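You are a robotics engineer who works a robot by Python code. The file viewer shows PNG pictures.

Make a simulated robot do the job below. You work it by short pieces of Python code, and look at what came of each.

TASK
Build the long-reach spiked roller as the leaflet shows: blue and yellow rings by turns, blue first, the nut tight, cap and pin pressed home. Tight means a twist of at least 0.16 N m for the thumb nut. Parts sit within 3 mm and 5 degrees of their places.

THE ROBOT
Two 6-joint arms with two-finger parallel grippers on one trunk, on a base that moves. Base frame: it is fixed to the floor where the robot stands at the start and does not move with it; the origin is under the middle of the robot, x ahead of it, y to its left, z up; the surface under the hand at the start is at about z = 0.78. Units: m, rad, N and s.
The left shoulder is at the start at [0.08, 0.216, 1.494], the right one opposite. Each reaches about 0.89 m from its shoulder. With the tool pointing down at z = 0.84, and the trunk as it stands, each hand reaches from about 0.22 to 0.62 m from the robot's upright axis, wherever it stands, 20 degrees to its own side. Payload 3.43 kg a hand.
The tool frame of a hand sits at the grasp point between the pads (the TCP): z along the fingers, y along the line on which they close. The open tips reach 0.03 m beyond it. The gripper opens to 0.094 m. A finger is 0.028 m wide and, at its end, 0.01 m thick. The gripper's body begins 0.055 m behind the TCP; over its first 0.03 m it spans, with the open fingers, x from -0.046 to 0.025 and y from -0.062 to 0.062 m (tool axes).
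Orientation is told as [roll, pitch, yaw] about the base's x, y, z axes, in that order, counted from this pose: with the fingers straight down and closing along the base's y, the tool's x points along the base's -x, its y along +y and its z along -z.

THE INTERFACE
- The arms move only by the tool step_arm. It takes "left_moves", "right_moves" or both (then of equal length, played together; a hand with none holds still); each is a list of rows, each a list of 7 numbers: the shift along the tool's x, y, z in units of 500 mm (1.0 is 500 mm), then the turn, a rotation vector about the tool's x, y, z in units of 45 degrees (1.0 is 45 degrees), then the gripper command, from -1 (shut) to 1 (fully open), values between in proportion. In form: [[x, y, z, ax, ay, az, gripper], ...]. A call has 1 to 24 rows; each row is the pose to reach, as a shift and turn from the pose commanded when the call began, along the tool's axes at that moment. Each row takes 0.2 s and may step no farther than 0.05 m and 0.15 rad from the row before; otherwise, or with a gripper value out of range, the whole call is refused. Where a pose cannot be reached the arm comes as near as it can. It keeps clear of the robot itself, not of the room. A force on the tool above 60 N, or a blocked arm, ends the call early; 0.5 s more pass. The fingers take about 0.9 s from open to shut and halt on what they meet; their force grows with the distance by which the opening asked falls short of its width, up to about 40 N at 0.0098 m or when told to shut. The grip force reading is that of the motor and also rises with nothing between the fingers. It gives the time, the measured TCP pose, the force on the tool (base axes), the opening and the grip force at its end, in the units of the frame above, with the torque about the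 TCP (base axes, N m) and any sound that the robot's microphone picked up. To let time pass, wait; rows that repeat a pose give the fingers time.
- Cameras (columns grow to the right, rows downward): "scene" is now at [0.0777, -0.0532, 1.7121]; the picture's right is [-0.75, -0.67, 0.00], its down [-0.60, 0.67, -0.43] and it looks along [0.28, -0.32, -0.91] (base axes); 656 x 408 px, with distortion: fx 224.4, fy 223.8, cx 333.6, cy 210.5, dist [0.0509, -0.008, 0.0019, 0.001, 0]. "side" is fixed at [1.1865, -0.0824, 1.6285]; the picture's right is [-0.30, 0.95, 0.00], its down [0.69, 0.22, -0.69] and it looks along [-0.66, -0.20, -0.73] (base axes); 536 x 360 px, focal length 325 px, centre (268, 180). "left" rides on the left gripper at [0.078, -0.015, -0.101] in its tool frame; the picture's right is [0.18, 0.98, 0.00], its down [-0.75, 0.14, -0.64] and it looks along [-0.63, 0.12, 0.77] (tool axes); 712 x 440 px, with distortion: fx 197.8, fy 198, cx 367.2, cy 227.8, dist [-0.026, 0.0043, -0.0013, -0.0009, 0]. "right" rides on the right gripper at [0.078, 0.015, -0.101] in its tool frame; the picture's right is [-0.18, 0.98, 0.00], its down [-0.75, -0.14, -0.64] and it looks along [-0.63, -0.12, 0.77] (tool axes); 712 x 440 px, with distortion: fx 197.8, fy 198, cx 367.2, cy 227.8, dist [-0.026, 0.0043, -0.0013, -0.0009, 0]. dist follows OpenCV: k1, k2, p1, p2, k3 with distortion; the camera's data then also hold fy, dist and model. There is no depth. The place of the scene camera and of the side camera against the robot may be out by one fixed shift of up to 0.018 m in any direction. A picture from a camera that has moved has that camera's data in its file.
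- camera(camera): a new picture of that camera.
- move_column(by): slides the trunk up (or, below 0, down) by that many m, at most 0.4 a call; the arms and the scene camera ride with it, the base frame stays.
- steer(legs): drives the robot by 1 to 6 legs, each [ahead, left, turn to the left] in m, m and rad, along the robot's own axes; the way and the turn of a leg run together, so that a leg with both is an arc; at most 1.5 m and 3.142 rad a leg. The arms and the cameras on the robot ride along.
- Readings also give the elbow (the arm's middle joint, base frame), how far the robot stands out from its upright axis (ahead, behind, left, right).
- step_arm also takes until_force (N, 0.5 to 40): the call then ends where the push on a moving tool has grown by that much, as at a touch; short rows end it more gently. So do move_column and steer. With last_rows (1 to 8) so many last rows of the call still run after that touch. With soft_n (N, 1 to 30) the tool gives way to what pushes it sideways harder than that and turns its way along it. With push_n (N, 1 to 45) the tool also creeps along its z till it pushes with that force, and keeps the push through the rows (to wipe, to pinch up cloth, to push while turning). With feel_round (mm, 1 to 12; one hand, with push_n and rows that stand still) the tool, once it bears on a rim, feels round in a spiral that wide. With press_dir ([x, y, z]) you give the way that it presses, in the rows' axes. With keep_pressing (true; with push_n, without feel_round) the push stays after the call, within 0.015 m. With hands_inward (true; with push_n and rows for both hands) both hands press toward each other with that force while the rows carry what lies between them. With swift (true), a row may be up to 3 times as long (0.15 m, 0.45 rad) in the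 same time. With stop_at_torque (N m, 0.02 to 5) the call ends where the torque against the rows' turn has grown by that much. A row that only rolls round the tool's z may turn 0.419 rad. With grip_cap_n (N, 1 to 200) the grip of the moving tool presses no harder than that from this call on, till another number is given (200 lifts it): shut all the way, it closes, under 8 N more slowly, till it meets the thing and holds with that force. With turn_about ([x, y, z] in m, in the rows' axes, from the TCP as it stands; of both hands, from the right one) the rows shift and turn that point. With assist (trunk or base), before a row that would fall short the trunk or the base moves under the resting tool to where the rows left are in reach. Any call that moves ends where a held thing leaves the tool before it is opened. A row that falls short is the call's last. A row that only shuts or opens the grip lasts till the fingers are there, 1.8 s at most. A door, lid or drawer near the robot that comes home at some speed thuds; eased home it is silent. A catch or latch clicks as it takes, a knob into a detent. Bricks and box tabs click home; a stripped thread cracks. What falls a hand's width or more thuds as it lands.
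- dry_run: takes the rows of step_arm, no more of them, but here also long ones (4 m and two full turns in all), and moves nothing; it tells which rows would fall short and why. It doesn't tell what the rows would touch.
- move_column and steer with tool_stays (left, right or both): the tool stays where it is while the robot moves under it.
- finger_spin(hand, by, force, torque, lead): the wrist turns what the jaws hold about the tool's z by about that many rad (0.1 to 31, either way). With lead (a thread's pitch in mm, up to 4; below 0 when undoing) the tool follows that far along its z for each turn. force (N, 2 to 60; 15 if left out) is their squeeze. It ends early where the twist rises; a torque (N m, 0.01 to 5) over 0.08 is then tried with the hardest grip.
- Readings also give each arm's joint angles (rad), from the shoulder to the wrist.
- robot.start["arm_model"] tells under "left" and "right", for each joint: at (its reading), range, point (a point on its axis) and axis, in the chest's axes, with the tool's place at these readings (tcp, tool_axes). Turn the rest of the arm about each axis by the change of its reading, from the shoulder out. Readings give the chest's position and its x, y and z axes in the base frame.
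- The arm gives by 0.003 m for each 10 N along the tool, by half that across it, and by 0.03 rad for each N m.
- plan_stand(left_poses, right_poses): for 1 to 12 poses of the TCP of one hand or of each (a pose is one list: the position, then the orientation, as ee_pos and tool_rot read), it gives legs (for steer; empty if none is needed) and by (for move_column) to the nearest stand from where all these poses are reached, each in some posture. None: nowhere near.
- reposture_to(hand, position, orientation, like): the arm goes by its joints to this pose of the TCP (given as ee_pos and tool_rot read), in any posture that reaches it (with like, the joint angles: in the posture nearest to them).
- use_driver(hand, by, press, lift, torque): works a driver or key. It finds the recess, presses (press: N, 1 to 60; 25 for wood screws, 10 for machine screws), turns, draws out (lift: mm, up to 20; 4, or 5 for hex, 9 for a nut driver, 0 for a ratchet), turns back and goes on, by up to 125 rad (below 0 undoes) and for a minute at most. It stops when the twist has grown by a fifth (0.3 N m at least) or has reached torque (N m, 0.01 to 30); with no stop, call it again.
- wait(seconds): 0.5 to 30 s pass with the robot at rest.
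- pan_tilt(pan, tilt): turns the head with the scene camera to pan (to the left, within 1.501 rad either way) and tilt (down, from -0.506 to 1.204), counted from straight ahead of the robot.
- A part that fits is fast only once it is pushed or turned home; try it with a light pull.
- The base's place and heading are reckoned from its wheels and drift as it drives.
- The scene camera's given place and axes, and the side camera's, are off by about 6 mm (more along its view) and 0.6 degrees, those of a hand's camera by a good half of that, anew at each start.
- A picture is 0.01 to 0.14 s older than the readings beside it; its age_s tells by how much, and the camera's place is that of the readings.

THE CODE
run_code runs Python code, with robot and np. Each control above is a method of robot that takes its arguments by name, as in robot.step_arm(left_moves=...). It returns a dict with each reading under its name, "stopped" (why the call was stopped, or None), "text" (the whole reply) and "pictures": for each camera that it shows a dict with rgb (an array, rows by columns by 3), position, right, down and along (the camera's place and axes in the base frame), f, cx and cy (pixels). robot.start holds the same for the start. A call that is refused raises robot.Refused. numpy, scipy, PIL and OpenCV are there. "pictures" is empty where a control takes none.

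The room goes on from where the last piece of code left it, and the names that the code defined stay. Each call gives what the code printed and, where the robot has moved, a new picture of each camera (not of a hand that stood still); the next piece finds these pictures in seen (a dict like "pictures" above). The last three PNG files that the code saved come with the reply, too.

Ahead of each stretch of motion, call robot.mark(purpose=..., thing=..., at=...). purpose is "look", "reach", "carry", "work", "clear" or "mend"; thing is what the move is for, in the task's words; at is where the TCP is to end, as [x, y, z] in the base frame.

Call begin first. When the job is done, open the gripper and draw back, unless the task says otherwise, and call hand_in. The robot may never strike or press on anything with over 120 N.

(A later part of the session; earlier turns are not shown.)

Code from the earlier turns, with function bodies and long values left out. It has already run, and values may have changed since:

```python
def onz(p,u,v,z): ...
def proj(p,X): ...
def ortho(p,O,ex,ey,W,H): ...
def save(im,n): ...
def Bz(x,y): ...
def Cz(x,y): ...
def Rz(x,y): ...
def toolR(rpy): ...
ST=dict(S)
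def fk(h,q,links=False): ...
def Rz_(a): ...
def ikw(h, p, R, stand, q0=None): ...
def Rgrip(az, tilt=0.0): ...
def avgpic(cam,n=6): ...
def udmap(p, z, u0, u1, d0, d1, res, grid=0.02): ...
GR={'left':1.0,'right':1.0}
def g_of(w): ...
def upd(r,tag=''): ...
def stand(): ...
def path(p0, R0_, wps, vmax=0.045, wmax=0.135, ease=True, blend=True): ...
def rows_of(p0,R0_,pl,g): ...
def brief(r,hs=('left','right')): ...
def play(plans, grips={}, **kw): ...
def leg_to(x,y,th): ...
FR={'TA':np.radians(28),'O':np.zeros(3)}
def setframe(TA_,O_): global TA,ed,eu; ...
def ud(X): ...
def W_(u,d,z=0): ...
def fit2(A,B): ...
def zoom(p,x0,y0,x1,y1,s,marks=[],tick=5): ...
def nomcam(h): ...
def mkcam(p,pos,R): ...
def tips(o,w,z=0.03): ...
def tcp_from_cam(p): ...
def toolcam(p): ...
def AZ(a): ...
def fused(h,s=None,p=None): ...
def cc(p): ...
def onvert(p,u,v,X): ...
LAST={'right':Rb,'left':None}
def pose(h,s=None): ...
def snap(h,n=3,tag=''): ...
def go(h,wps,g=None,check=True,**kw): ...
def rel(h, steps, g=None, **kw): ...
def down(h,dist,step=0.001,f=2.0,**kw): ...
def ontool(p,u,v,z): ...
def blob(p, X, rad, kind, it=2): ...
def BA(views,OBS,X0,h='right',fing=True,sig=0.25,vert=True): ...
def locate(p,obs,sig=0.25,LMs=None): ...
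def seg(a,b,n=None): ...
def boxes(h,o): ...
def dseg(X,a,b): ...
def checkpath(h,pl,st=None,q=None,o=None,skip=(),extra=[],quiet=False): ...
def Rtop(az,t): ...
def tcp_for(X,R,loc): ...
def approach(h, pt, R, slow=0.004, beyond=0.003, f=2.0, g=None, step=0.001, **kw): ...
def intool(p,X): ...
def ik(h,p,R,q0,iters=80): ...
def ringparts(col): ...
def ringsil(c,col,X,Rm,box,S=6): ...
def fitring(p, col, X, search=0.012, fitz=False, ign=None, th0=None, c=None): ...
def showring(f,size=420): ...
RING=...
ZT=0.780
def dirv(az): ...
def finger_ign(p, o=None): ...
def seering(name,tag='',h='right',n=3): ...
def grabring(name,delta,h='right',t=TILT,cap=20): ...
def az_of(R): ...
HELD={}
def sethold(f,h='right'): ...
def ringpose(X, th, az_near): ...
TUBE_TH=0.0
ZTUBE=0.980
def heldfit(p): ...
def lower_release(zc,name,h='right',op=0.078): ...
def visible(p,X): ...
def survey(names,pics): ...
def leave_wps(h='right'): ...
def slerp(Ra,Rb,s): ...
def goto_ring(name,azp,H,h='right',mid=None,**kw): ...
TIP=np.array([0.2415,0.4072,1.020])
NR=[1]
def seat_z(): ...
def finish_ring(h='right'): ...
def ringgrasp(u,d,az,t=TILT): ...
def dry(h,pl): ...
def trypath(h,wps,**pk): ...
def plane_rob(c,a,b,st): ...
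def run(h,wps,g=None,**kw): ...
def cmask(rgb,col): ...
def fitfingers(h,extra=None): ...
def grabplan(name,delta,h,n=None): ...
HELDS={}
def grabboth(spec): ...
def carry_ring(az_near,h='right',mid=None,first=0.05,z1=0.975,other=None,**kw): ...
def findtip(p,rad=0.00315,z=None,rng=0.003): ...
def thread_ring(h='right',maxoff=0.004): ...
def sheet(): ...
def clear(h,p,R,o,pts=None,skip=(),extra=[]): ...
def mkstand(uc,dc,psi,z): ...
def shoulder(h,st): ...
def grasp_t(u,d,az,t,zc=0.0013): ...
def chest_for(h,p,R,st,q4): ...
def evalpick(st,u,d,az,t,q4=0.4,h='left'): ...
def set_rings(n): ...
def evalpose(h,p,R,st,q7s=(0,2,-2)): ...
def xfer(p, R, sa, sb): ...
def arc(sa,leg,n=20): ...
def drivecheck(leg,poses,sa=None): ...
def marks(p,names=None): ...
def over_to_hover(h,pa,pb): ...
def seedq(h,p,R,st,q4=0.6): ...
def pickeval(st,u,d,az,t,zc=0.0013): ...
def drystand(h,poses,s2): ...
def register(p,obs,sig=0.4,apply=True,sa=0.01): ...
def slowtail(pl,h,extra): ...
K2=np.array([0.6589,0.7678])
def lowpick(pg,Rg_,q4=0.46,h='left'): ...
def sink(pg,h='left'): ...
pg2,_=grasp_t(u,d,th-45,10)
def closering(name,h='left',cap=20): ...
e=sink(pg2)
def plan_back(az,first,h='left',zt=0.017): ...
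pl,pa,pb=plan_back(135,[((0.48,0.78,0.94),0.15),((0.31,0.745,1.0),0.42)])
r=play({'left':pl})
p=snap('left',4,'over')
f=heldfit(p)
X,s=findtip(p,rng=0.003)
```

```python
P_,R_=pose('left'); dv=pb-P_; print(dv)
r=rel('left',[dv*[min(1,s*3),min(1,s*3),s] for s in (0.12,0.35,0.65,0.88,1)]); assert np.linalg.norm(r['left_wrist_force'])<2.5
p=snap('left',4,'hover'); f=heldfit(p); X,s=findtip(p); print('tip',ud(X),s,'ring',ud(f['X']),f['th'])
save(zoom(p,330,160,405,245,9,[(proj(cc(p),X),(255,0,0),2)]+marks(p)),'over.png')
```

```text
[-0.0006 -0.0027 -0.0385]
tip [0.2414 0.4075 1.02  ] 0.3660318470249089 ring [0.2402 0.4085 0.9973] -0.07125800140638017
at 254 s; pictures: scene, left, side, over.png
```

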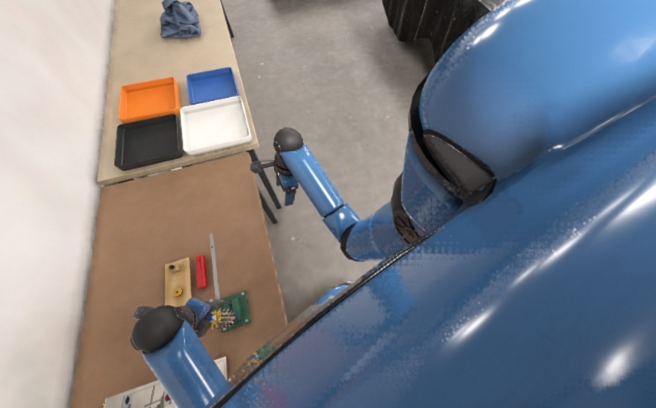

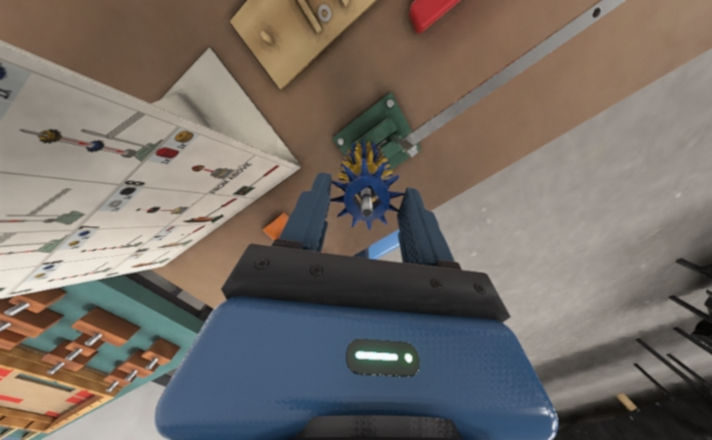

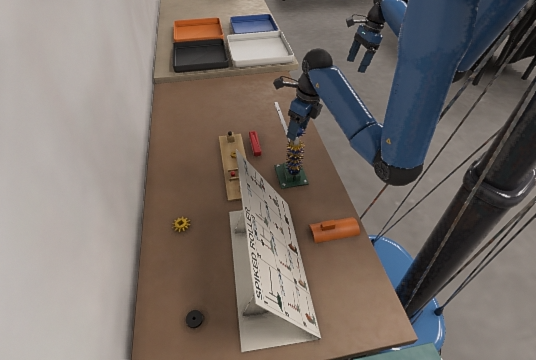

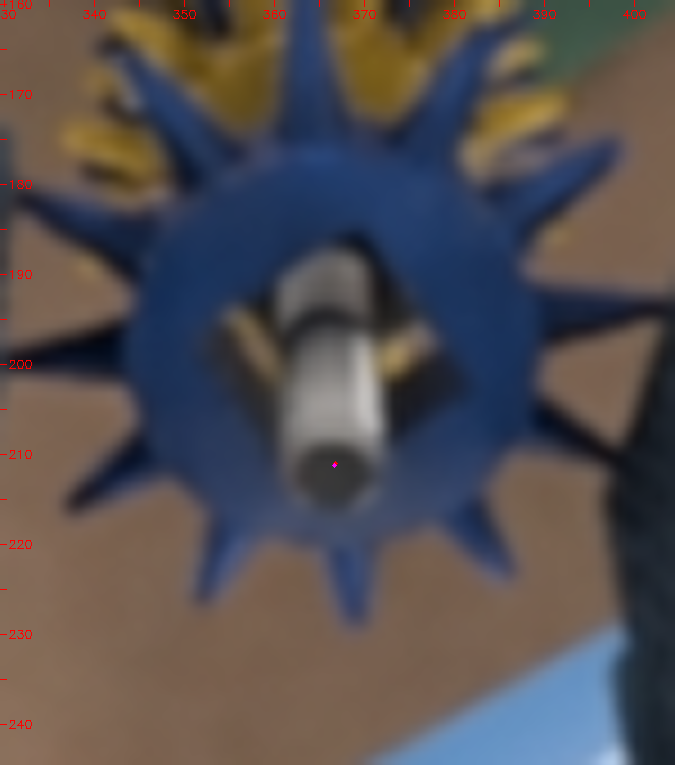

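```python
def thread_px(h,uv,deep=0.009):
    p=LAST[h]; f=heldfit(p); X=onz(cc(p),*uv,TIP[2]); off=(X-f['X'])*[1,1,0]; dth=f['th']-TUBE_TH
    print('tip',ud(X),'offset',(ud(off+FR['O'])*1000).round(2),'ring th %.2f'%f['th'],'z %.4f'%f['X'][2]); assert np.linalg.norm(off)<0.004
    gap=f['X'][2]-0.007-ZTUBE; a=np.radians(dth) if abs(dth)>0.4 else 0
    P_,R_=pose(h); arm=P_-f['X']; off=off+(Rz_(a)@arm-arm)
    zs=[gap*0.35,gap*0.6,gap-0.0025]+[gap-0.0025+0.001*(i+1) for i in range(6)]+[gap+0.006,gap+deep]
    r=rel(h,[list(off+[0,0,-z])+[0,0,a] for z in zs],until_force=3,soft_n=1.5)
    P_,R_=pose(h); z=(P_+R_@HELD['c'])[2]; print('probe:',r['stopped'],'ring z %.4f'%z,r[h+'_wrist_force'],r[h+'_torque'])
    return z<ZTUBE+0.007-0.004
if thread_px('left',(366.5,212.1)):
    f,im2=finish_ring('left'); save(im2,'seat.png'); set_rings(NR[0])
```

```text
tip [0.242  0.4069 1.02  ] offset [ 1.75 -1.67  0.  ] ring th -0.07 z 0.9973
probe: None ring z 0.9778 [0.0, 0.1, -0.1] [-0.02, 0.02, 0.0]
lowered to [0.2428 0.4052 0.9604] None [-0.3, -0.9, 0.0]
released None 0.0777
seated 9 [0.2419 0.4057 0.9595] th 0.00 rms 0.176
at 259 s; pictures: scene, left, side, seat.png
```

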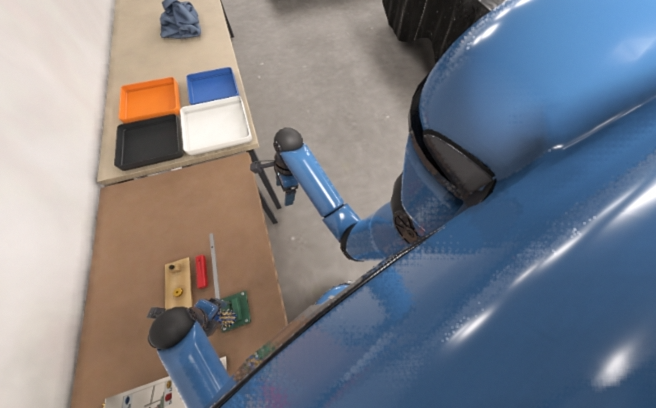

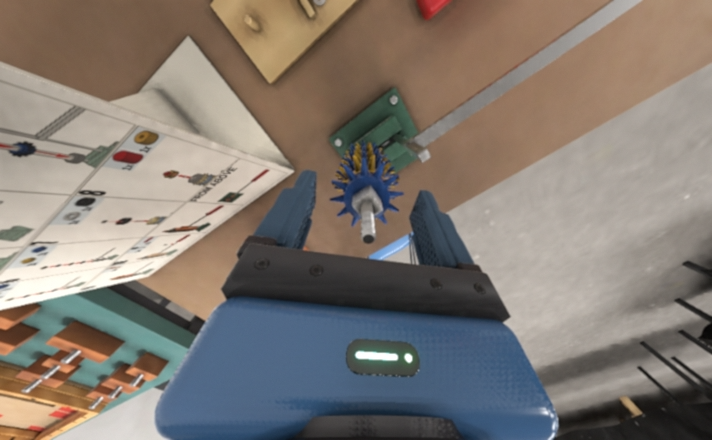

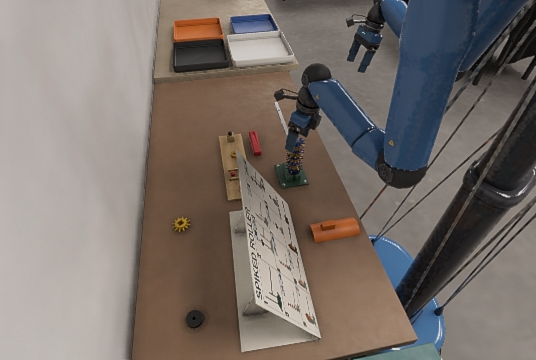

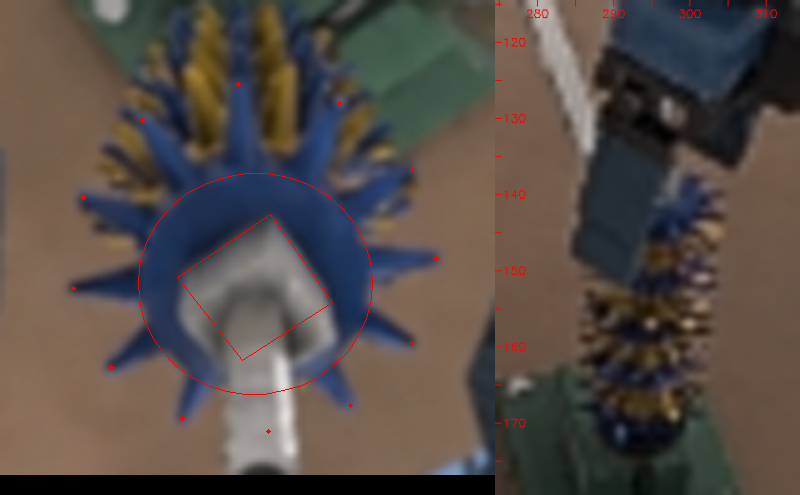

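```python
st=stand(); col,u,d,th=RING['y2']
for az in (-33,-3,27):
    for t in (6,10): print(az,t,evalpick(st,u,d,az,t,0.42))
for az in (0,-20,-40):
    for t in (6,10): print('k2',az,t,evalpick(st,*K2,az,t,0.42))
for az in (120,150):
    for t in (6,8,10): print(az,t,evalpose('left',W_(TIP[0],TIP[1],1.064),Rtop(az,t),st,q7s=(-2.5,)))
```

```text
-33 6 (0.023, 'forearm', 'chest 1.429 r 0.541 e 0.0000', [0.73, 0.72, 0.0, 0.41, -0.07, -1.22, -0.64])
-33 10 (0.018, 'forearm', 'chest 1.411 r 0.554 e 0.0000', [0.71, 0.76, 0.0, 0.41, -0.11, -1.31, -0.61])
-3 6 (0.023, 'forearm', 'chest 1.442 r 0.531 e 0.0000', [0.71, 0.7, 0.0, 0.41, -0.11, -1.16, -1.13])
-3 10 (0.02, 'forearm', 'chest 1.433 r 0.537 e 0.0000', [0.68, 0.72, 0.0, 0.41, -0.17, -1.21, -1.08])
27 6 (0.022, 'forearm', 'chest 1.457 r 0.519 e 0.0000', [0.71, 0.67, 0.0, 0.41, -0.12, -1.08, -1.64])
27 10 (0.019, 'forearm', 'chest 1.458 r 0.517 e 0.0000', [0.68, 0.67, 0.0, 0.41, -0.2, -1.07, -1.57])
k2 0 6 (0.02, 'forearm', 'chest 1.492 r 0.487 e 0.0000', [1.3, 0.6, 0.0, 0.41, -0.12, -1.0, -1.75])
k2 0 10 (0.02, 'forearm', 'chest 1.494 r 0.483 e 0.0000', [1.27, 0.6, 0.0, 0.41, -0.21, -0.98, -1.67])
k2 -20 6 (0.022, 'forearm', 'chest 1.483 r 0.495 e 0.0000', [1.3, 0.62, 0.0, 0.41, -0.12, -1.05, -1.4])
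k2 -20 10 (0.022, 'forearm', 'chest 1.480 r 0.497 e 0.0000', [1.27, 0.63, 0.0, 0.41, -0.2, -1.07, -1.33])
k2 -40 6 (0.022, 'forearm', 'chest 1.474 r 0.503 e 0.0000', [1.3, 0.64, 0.0, 0.41, -0.11, -1.1, -1.07])
k2 -40 10 (0.023, 'forearm', 'chest 1.465 r 0.510 e 0.0000', [1.27, 0.65, 0.0, 0.41, -0.17, -1.16, -1.02])
120 6 (np.float64(0.0026), np.float64(-0.0), [-0.18, -0.14, 0.0, 2.23, -0.08, -2.01, -2.47])
120 8 (np.float64(0.0), np.float64(-0.020809966636997412), [-0.19, -0.15, 0.0, 2.24, -0.1, -1.99, -2.46])
120 10 (np.float64(0.0), np.float64(-0.05108205457915793), [-0.21, -0.17, 0.0, 2.26, -0.13, -1.96, -2.45])
150 6 (np.float64(0.0), np.float64(-0.0021764550185392473), [-0.14, -0.15, 0.0, 2.24, -0.02, -1.99, -3.0])
150 8 (np.float64(0.0), np.float64(-0.003863262153305236), [-0.14, -0.17, 0.0, 2.26, -0.02, -1.95, -3.0])
150 10 (np.float64(0.0), np.float64(-0.005947268838233377), [-0.15, -0.19, 0.0, 2.28, -0.03, -1.91, -3.0])
at 259 s; pictures: none, as the robot has not moved
```

```python
def plan_out(pg,Rg_,mids,h='left',q4=0.44,extra=0.026):
    p,R=pose(h); st=stand(); zc,_=chest_for(h,pg,Rg_,st,q4); H=max(0,st[3]-zc)+extra
    w1=p.copy(); w1[2]=max(1.03,p[2]+0.012); w2=p+0.008*dirv(110); w2[2]=1.064
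    wp=[(w1,R),(w2,R),(W_(0.235,0.47,1.064),slerp(R,Rg_,0.1))]+[(W_(*x),slerp(R,Rg_,s)) for x,s in mids]+[(pg+[0,0,H+0.025],Rg_)]
    pl=run(h,wp,mincl=0.006,dry=True,vmax=0.043)+[(pg+[0,0,H+z],Rg_) for z in (0.014,0.005,0)]
    checkpath(h,pl); t=dry(h,pl); print(t,'H',H); assert 'every row' in t
    return pl
col,u,d,th=RING['y2']; pg,Rg_=grasp_t(u,d,th+30,10)
pl=plan_out(pg,Rg_,[((0.225,0.60,1.04),0.42),((0.29,0.74,1.0),0.8)])
robot.mark(purpose='reach',thing='yellow ring',at=list(pg))
r=play({'left':pl}); brief(r,['left'])
p=snap('left',4,'y2 hover'); f=fitring(p,'y',W_(u,d,0.787),ign=finger_ign(p)); U=ud(f['X']); print(U,f['th'],f['rms']); save(showring(f,500),'ring.png')
```

```text
left rows 21 err 0.0000 margin [1.18 0.9  0.3  2.68 0.07 0.29] end q [ 0.68  0.58  0.    0.85 -0.16 -1.5  -1.13] {'axle': (0.026, 'tip'), 'post': (0.028, 'tip'), 'tube': (0.027, 'tip'), 'rings': (0.01, 'tip')}
left rows 24 err 0.0000 dq 0.14 margin [1.18 0.9  0.31 2.68 0.07 0.3 ] end q [ 0.68  0.62  0.    0.7  -0.16 -1.39 -1.11] 
   near: {'axle': (0.026, 'tip'), 'post': (0.036, 'tip'), 'tube': (0.028, 'tip'), 'rings': (0.015, 'tip')}
every row is in reach H 0.09901362343007067
t 263.8 stopped None chest z 1.5044 {}
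  left ud [0.3589 0.7946 0.9097] rot [-0.006, 0.173, -2.629] F [-0.6, 0.1, -0.6] T [-0.01, -0.01, -0.01] open 0.0777 grip 0.0 q [0.688, 0.628, 0.0, 0.668, -0.157, -1.375, -1.121]
  >> ["left joints allow a turn about the tool's z of: [1.745, -4.014]"]
[0.3604 0.7958 0.787 ] -32.225557560179055 0.10702236131159422
at 264 s; pictures: scene, left, side, ring.png
```

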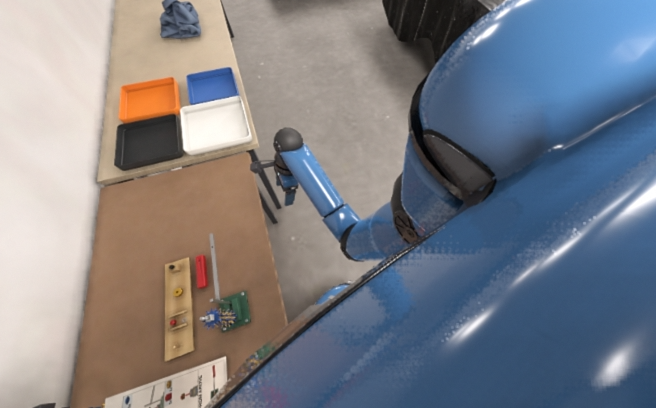

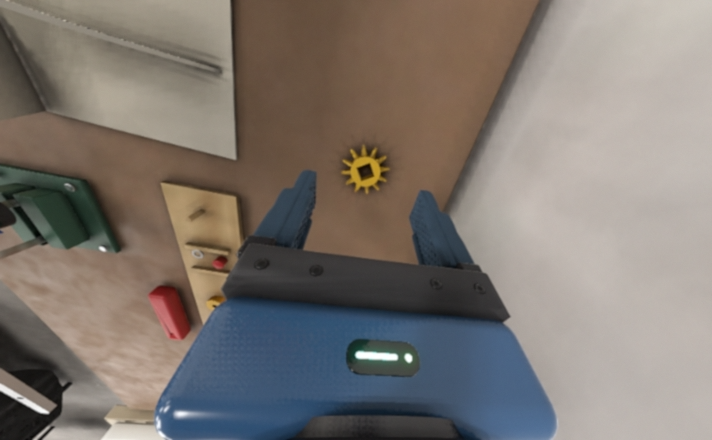

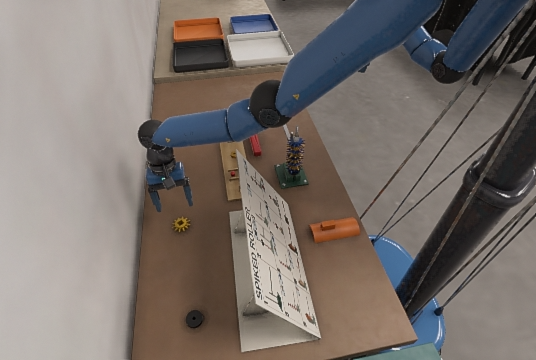

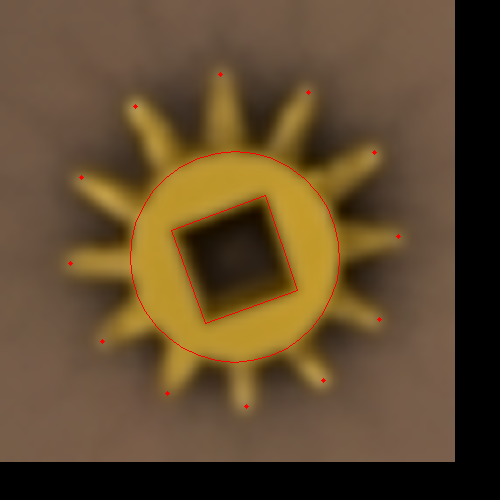

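```python
RING['y2']=('y',U[0],U[1],f['th']); col,u,d,th=RING['y2']; pg,Rg_=grasp_t(u,d,th+30,10)
H=lowpick(pg,Rg_,q4=0.47); print(evalpick(stand(),u,d,th+30,10,ST['left_joint angles'][3]+0.01))
e=sink(pg); f=seering('y2','low','left'); pg2,_=grasp_t(*RING['y2'][1:3],th+30,10); e=pose('left')[0]-pg2; print('err',(ud(FR['O']+e)*1000).round(1))
if -0.0016<e[2]<0.0008 and np.linalg.norm(e[:2])<0.003: f=closering('y2')
```

```text
H 0.0774 None err [ 0.3  0.  -1.3] [0.681, 0.702, 0.0, 0.464, -0.173, -1.239, -1.087]
(0.013, 'forearm', 'chest 1.427 r 0.539 e 0.0000', [0.68, 0.7, 0.0, 0.47, -0.17, -1.24, -1.1])
sunk None 1.4307 err [-1.  -0.1  1.6] [0.9, -0.8, 0.2]
y2 [0.3602 0.7956 0.787 ] -32.1 0.089 tcp [0.3543 0.7963 0.8147]
err [-1.3  0.6  1.6]
at 271 s; pictures: scene, right, left, side
```

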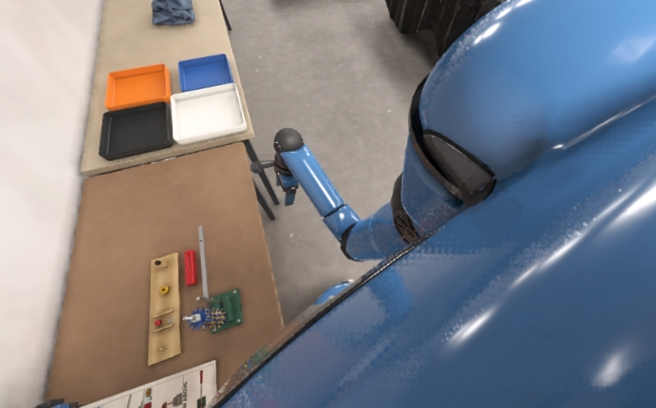

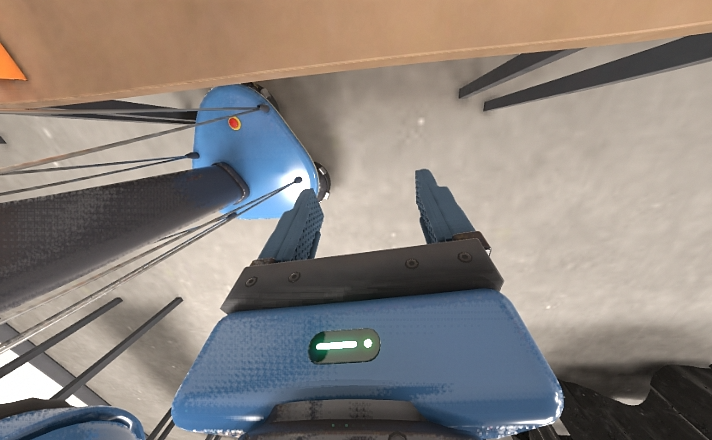

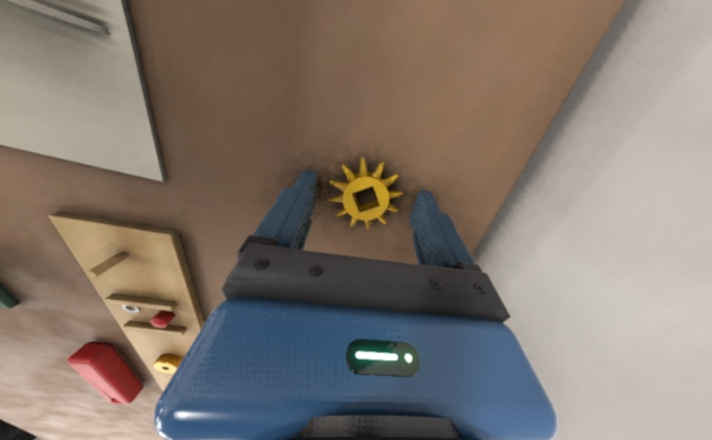

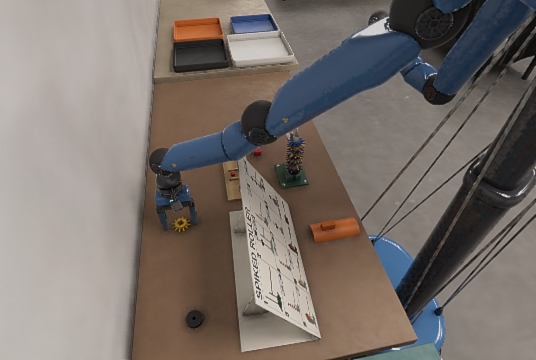

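```python
P_,R_=pose('left'); dv=-e*[0.8,0.8,1]
r=play({'left':[(P_+dv,R_),(P_+dv,R_)]},{'left':[GR['left'],-1]},grip_cap_n=20); brief(r,['left'])
def readring(name,h='left'):
    col,u,d,th=RING[name]; p=snap(h,3,name+' grip'); f=fitring(p,col,W_(u,d,0.787),search=0,ign=finger_ign(p),th0=th)
    print('gripped',ud(f['X']),round(f['th'],2),round(f['rms'],3),'in tool',intool(p,f['X']))
    sethold(f,h); HELDS[h]=dict(HELD); save(showring(f,500),'ring.png'); return f
f=readring('y2')
```

```text
t 272.7 stopped None chest z 1.4307 {}
  left ud [0.3567 0.7947 0.8137] rot [0.006, 0.178, -2.627] F [0.5, -0.8, 1.2] T [0.0, -0.01, -0.01] open 0.0556 grip 19.2 q [0.681, 0.707, 0.0, 0.44, -0.175, -1.222, -1.086]
  >> ["left joints allow a turn about the tool's z of: [1.92, -4.014]"]
gripped [0.3611 0.795  0.787 ] -32.3 0.091 in tool [0.     0.0004 0.0269]
at 273 s; pictures: scene, left, side, ring.png
```

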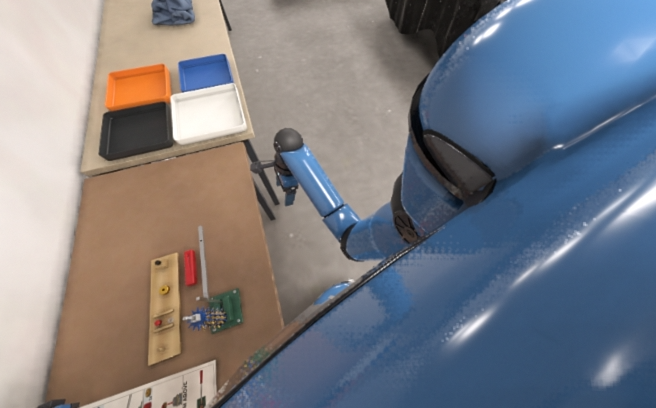

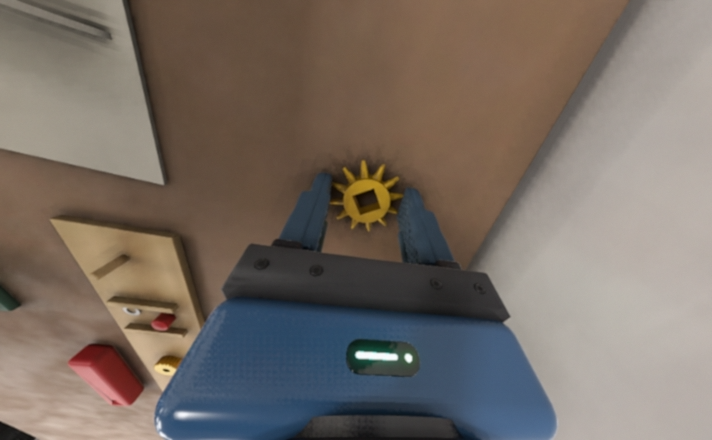

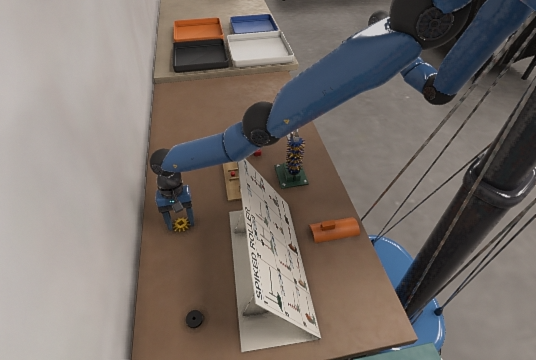

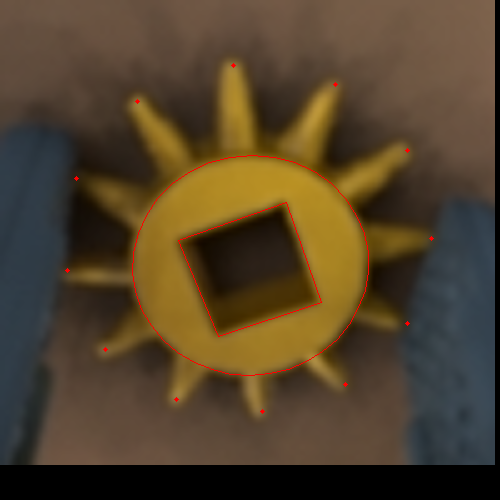

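```python
robot.mark(purpose='carry',thing='yellow ring',at=list(W_(TIP[0],TIP[1],1.0)))
r=upd(robot.move_column(by=0.075),'col'); print(r['chest position'],r['trunk travel left (down, up)'],r['left_opening'])
assert 0.053<r['left_opening']<0.058
pl,pa,pb=plan_back(120,[((0.29,0.73,1.0),0.28)])
r=play({'left':pl}); brief(r,['left'])
p=snap('left',4,'over'); f=heldfit(p)
print('ring',ud(f['X']),f['th'],f['rms'],'shift in hand',((intool(p,f['X'])-HELD['c'])*1000).round(1))
save(zoom(p,330,150,405,235,9,marks(p)),'over.png')
```

```text
[0.4584, 0.163, 1.5039] [-0.836, 0.004] 0.0556
left rows 19 err 0.0000 margin [1.19 0.97 0.3  2.68 0.04 0.56] end q [-0.22 -0.18  0.    2.26 -0.13 -1.95 -2.44] {'axle': (0.022, 'tip')}
left rows 21 err 0.0000 dq 0.18 margin [1.19 0.97 0.3  2.68 0.04 0.56] end q [-0.22 -0.18  0.    2.26 -0.13 -1.95 -2.44] 
   near: {'axle': (0.026, 'tip'), 'rings': (0.049, 'tip')}
every row is in reach
t 279.0 stopped None chest z 1.5039 {}
  left ud [0.2446 0.4041 1.0651] rot [0.011, 0.174, 1.522] F [-0.5, -0.4, 0.5] T [0.01, 0.01, 0.0] open 0.0556 grip 19.4 q [-0.213, -0.18, 0.0, 2.272, -0.12, -1.955, -2.443]
  >> ["left joints allow a turn about the tool's z of: [0.524, -5.411]"]
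ring [0.2417 0.408  1.0392] 0.20147291602270054 0.1737154986546355 shift in hand [-0.1 -0.1 -0. ]
at 279 s; pictures: scene, right, left, side, over.png
```

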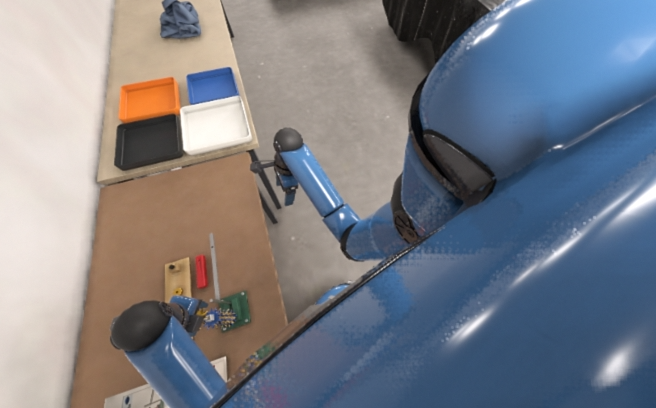

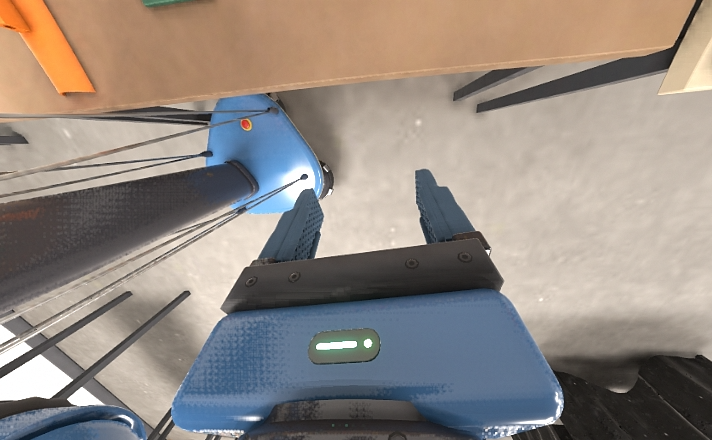

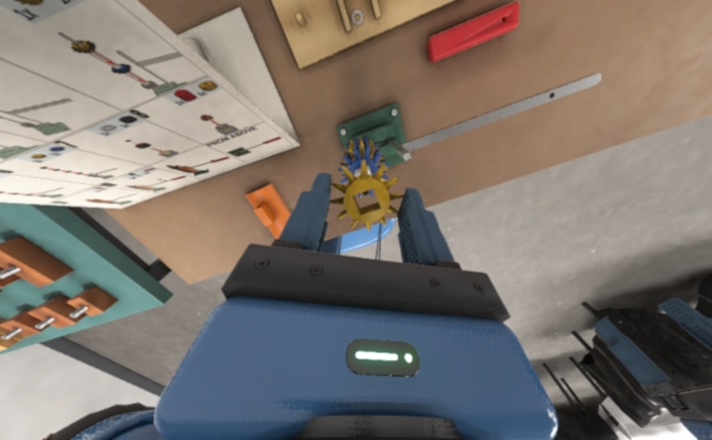

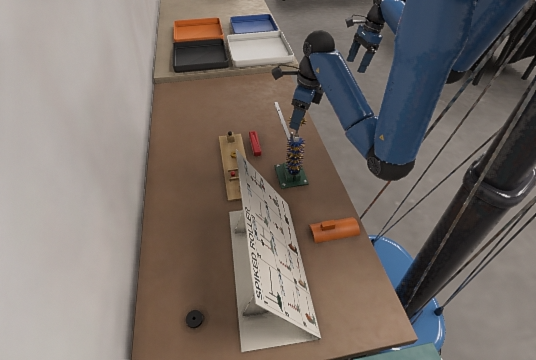

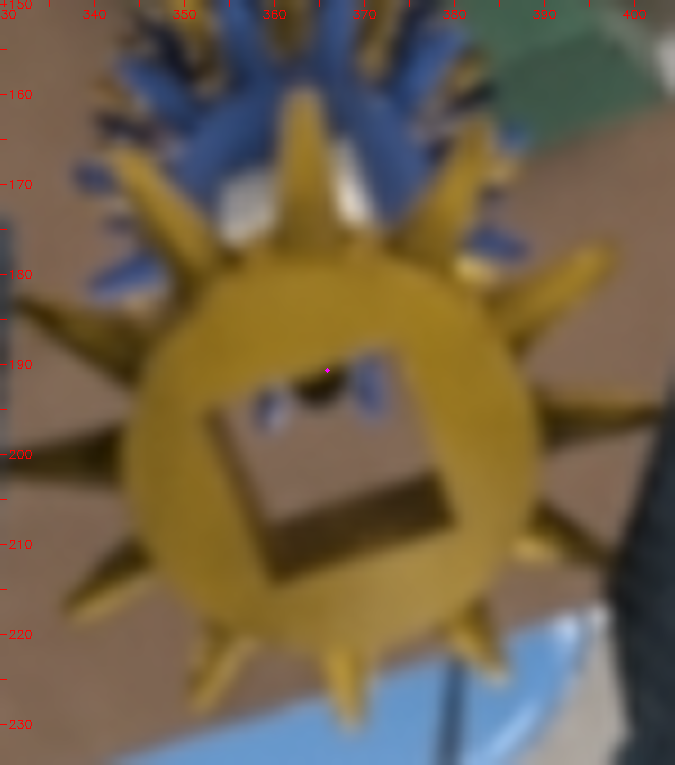

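```python
P_,R_=pose('left'); dv=pb-P_; print(dv)
r=rel('left',[dv*[min(1,s*3),min(1,s*3),s] for s in (0.12,0.35,0.65,0.88,1)]); assert np.linalg.norm(r['left_wrist_force'])<2.5
p=snap('left',4,'hover'); f=heldfit(p); uv=blob(p,W_(*TIP),0.0045,'dark'); print(uv,'tip',ud(onz(cc(p),*uv,1.02)),'ring',ud(f['X']),f['th'])
save(zoom(p,330,160,405,245,9,[(uv,(255,0,0),2)]+marks(p)),'over.png')
```

```text
[-0.0006  0.0008 -0.0412]
[366.5117 209.3814] tip [0.2416 0.4059 1.02  ] ring [0.2414 0.4046 0.9978] 0.32506021793390205
at 280 s; pictures: scene, left, side, over.png
```

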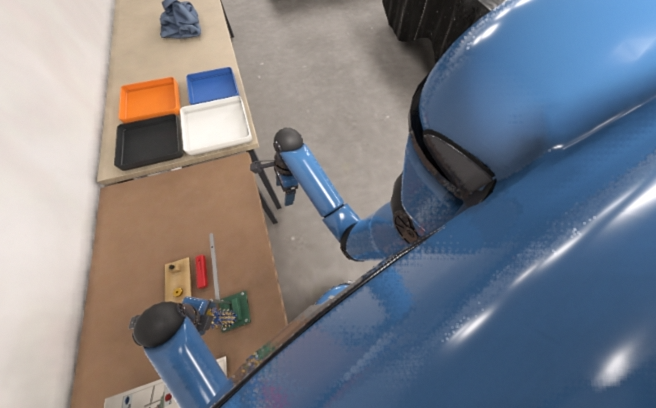

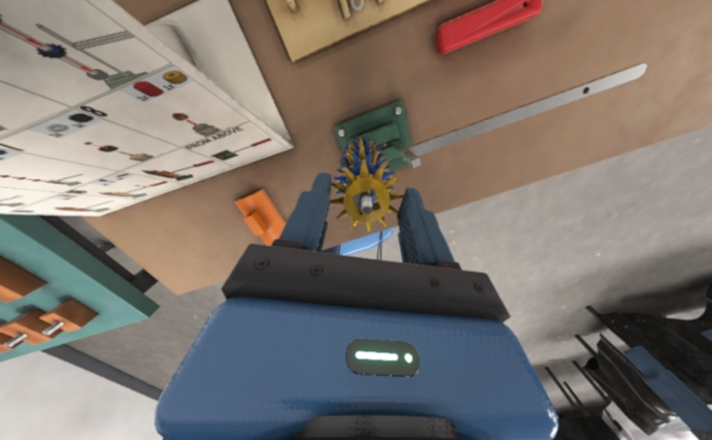

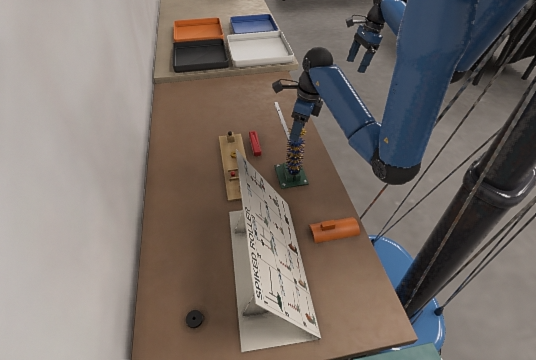

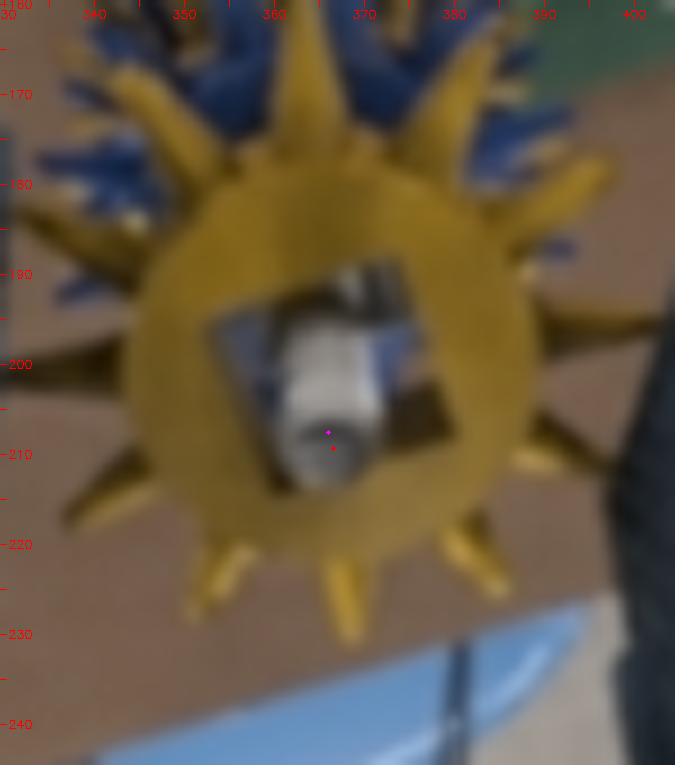

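```python
if thread_px('left',(365.9,209.8)):
    f,im2=finish_ring('left'); save(im2,'seat.png'); set_rings(NR[0])
```

```text
tip [0.2421 0.4058 1.02  ] offset [0.77 1.12 0.  ] ring th 0.33 z 0.9978
probe: None ring z 0.9778 [-0.3, -1.2, -0.2] [0.02, -0.05, -0.02]
lowered to [0.2414 0.4063 0.9741] None [0.4, 0.1, 0.1]
released None 0.0775
seated 10 [0.2409 0.4071 0.9735] th 0.08 rms 0.190
at 284 s; pictures: scene, left, side, seat.png
```

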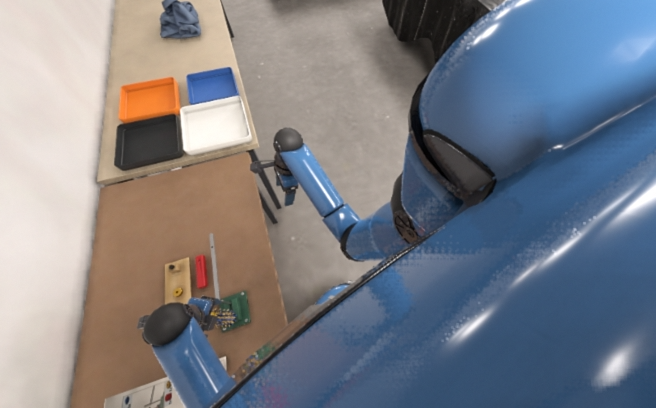

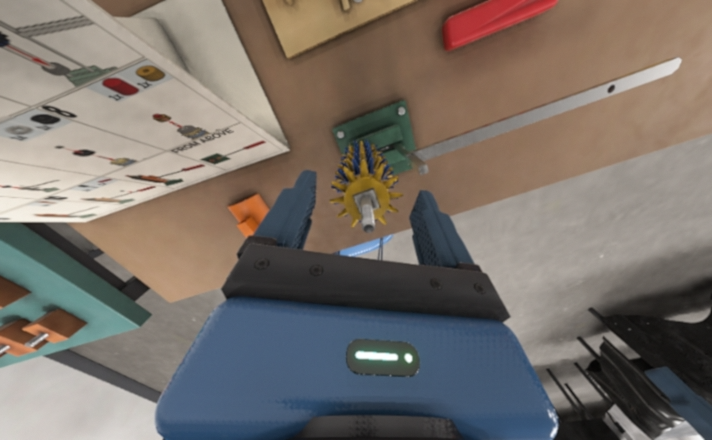

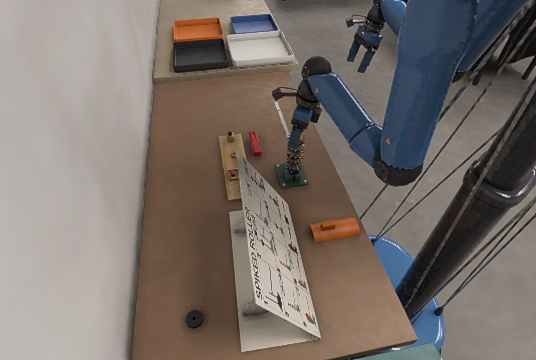

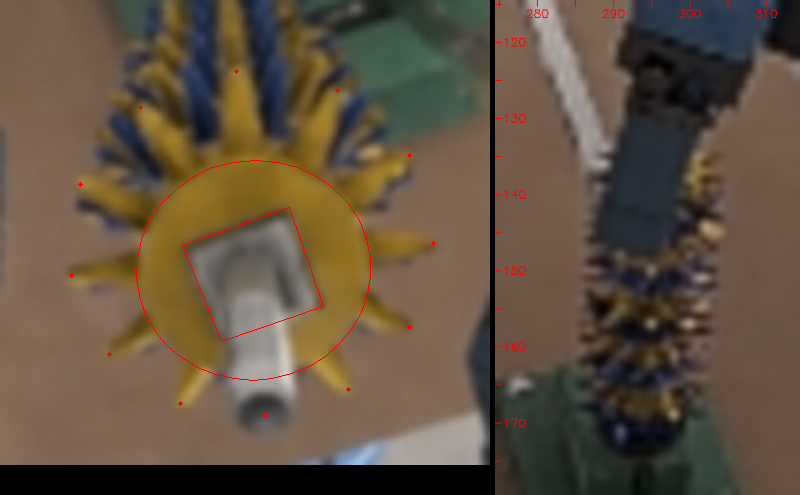

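```python
pTop=LAST['left']
def discgrasp(u,d,az,t=10,fwd=0.009):
    R=Rtop(az,t); return tcp_for(W_(u,d,ZT+0.0013)-fwd*dirv(az),R,[-0.0134,0,0.03]),R
pg,Rg_=discgrasp(*K2,-25)
pl=plan_out(pg,Rg_,[((0.225,0.61,1.045),0.33),((0.33,0.745,1.02),0.55),((0.53,0.785,0.97),0.85)],extra=0.028)
print(len(pl))
```

```text
left rows 23 err 0.0000 margin [0.6  0.93 0.32 2.69 0.04 0.55] end q [ 1.27  0.47  0.    0.89 -0.17 -1.41 -1.32] {'axle': (0.034, 'tip'), 'post': (0.032, 'tip'), 'tube': (0.028, 'tip'), 'rings': (0.011, 'tip')}
left rows 26 err 0.0000 dq 0.13 margin [0.6  0.94 0.31 2.69 0.04 0.54] end q [ 1.27  0.52  0.    0.73 -0.18 -1.29 -1.3 ] 
   near: {'leaflet': (0.041, 'forearm'), 'axle': (0.034, 'tip'), 'post': (0.043, 'tip'), 'tube': (0.032, 'tip'), 'rings': (0.016, 'tip')}
every row is in reach H 0.05715865099562631
26
at 284 s; pictures: scene, side
```

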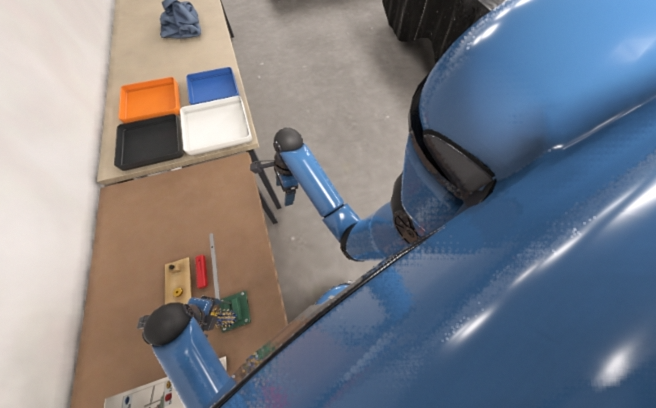

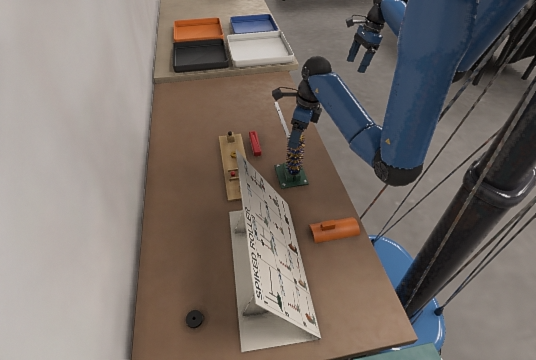

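```python
p,R=pose('left'); H=0.06
w1=p.copy(); w1[2]=1.03; w2=p+0.008*dirv(110); w2[2]=1.063
wp=[(w1,R),(w2,R),(W_(0.235,0.47,1.063),slerp(R,Rg_,0.1))]+[(W_(*x),slerp(R,Rg_,s)) for x,s in [((0.228,0.61,1.045),0.33),((0.33,0.742,1.02),0.55),((0.53,0.785,0.97),0.85)]]+[(pg+[0,0,H+0.02],Rg_)]
pl=run('left',wp,mincl=0.006,dry=True,vmax=0.047,wmax=0.145)+[(pg+[0,0,H+z],Rg_) for z in (0.008,0)]
print(len(pl)); assert len(pl)<=24 and 'every row' in dry('left',pl)
robot.mark(purpose='reach',thing='black disc',at=list(pg))
r=play({'left':pl}); brief(r,['left'])
p=snap('left',4,'k2 hover'); c=cc(p); uv=blob(p,W_(*K2,0.789),0.008,'dark'); X=onz(c,*uv,0.789); print(ud(X))
a=np.linspace(0,2*np.pi,24,endpoint=False)
def circ(X,r_,n=24,R=np.eye(3)):
    a=np.linspace(0,2*np.pi,n,endpoint=False); return np.array(X)+r_*np.c_[np.cos(a),np.sin(a),0*a]@R.T
save(zoom(p,330,145,405,220,9,[(proj(c,circ(X,0.021)),(255,0,0),1),(proj(c,circ(X,0.0042,12)),(255,0,0),1)]),'disc.png')
```

```text
left rows 21 err 0.0000 margin [0.6  0.93 0.32 2.69 0.05 0.55] end q [ 1.27  0.47  0.    0.88 -0.17 -1.4  -1.32] {'axle': (0.033, 'tip'), 'post': (0.032, 'tip'), 'tube': (0.028, 'tip'), 'rings': (0.011, 'tip')}
23
t 289.5 stopped None chest z 1.5039 {}
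  left ud [0.6604 0.7705 0.8751] rot [0.001, 0.179, -2.235] F [-0.5, 0.1, 0.4] T [-0.02, -0.01, 0.01] open 0.0775 grip 0.0 q [1.278, 0.506, 0.0, 0.771, -0.18, -1.318, -1.307]
  >> ["left joints allow a turn about the tool's z of: [1.571, -4.189]"]
[0.6602 0.7679 0.789 ]
at 289 s; pictures: scene, left, side, disc.png
```

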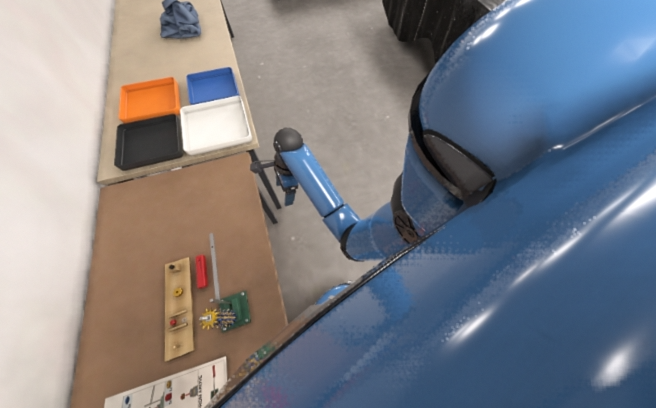

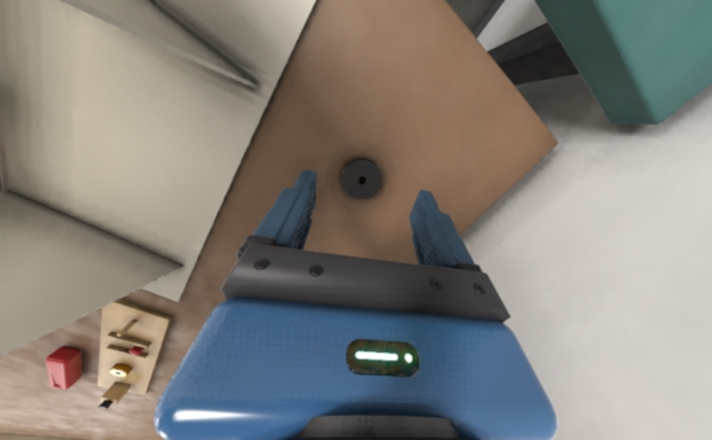

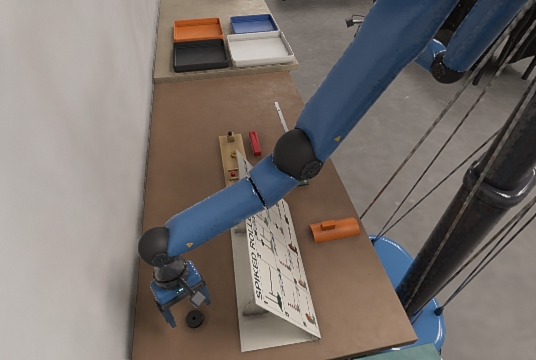

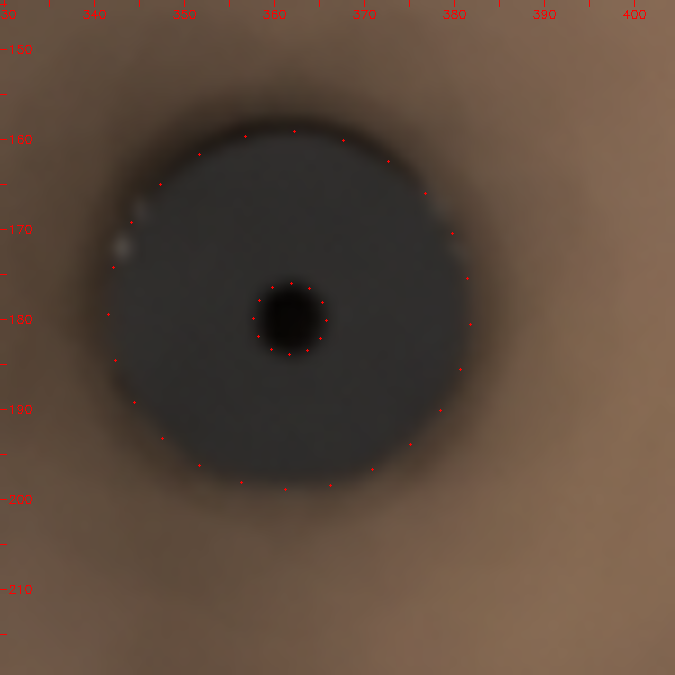

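```python
K2=ud(X)[:2]; pg,Rg_=discgrasp(*K2,-25)
H=lowpick(pg,Rg_,q4=0.46); e=sink(pg)
assert np.linalg.norm(e[:2])<0.004 and abs(e[2])<0.003
P_,R_=pose('left'); dv=-e*[0.7,0.7,1] if e[2]>0.0007 else np.zeros(3)
r=play({'left':[(P_+dv,R_),(P_+dv,R_)]},{'left':[GR['left'],-1]},grip_cap_n=25) if dv.any() else rel('left',[[0,0,0]],g=-1,grip_cap_n=25)
brief(r,['left'])
p=snap('left',5,'k2 grip'); c=cc(p); uv=blob(p,W_(*K2,0.789),0.008,'dark'); X=onz(c,*uv,0.789); print(uv,ud(X),intool(p,X)); pK=p; uvK=uv
save(zoom(p,330,165,405,240,9,[(proj(c,circ(X,0.021)),(255,0,0),1),(proj(c,circ(X,0.0042,12)),(255,0,0),1)]),'disc.png')
```

```text
H 0.0302 None err [-1.3  1.4 -0.7] [1.278, 0.59, 0.0, 0.503, -0.187, -1.131, -1.272]
sunk None 1.4761 err [-1.1  1.1  0.6] [0.1, 0.6, 0.1]
t 295.7 stopped None chest z 1.4741 {}
  left ud [0.6585 0.7674 0.8137] rot [0.001, 0.168, -2.235] F [-0.1, 0.4, 1.1] T [-0.01, 0.03, -0.03] open 0.0403 grip 23.8 q [1.279, 0.597, 0.0, 0.489, -0.182, -1.127, -1.276]
  >> ["left joints allow a turn about the tool's z of: [1.745, -4.189]"]
[365.0596 204.4315] [0.6584 0.7674 0.789 ] [-0.004   0.      0.0244]
at 296 s; pictures: scene, right, left, side, disc.png
```

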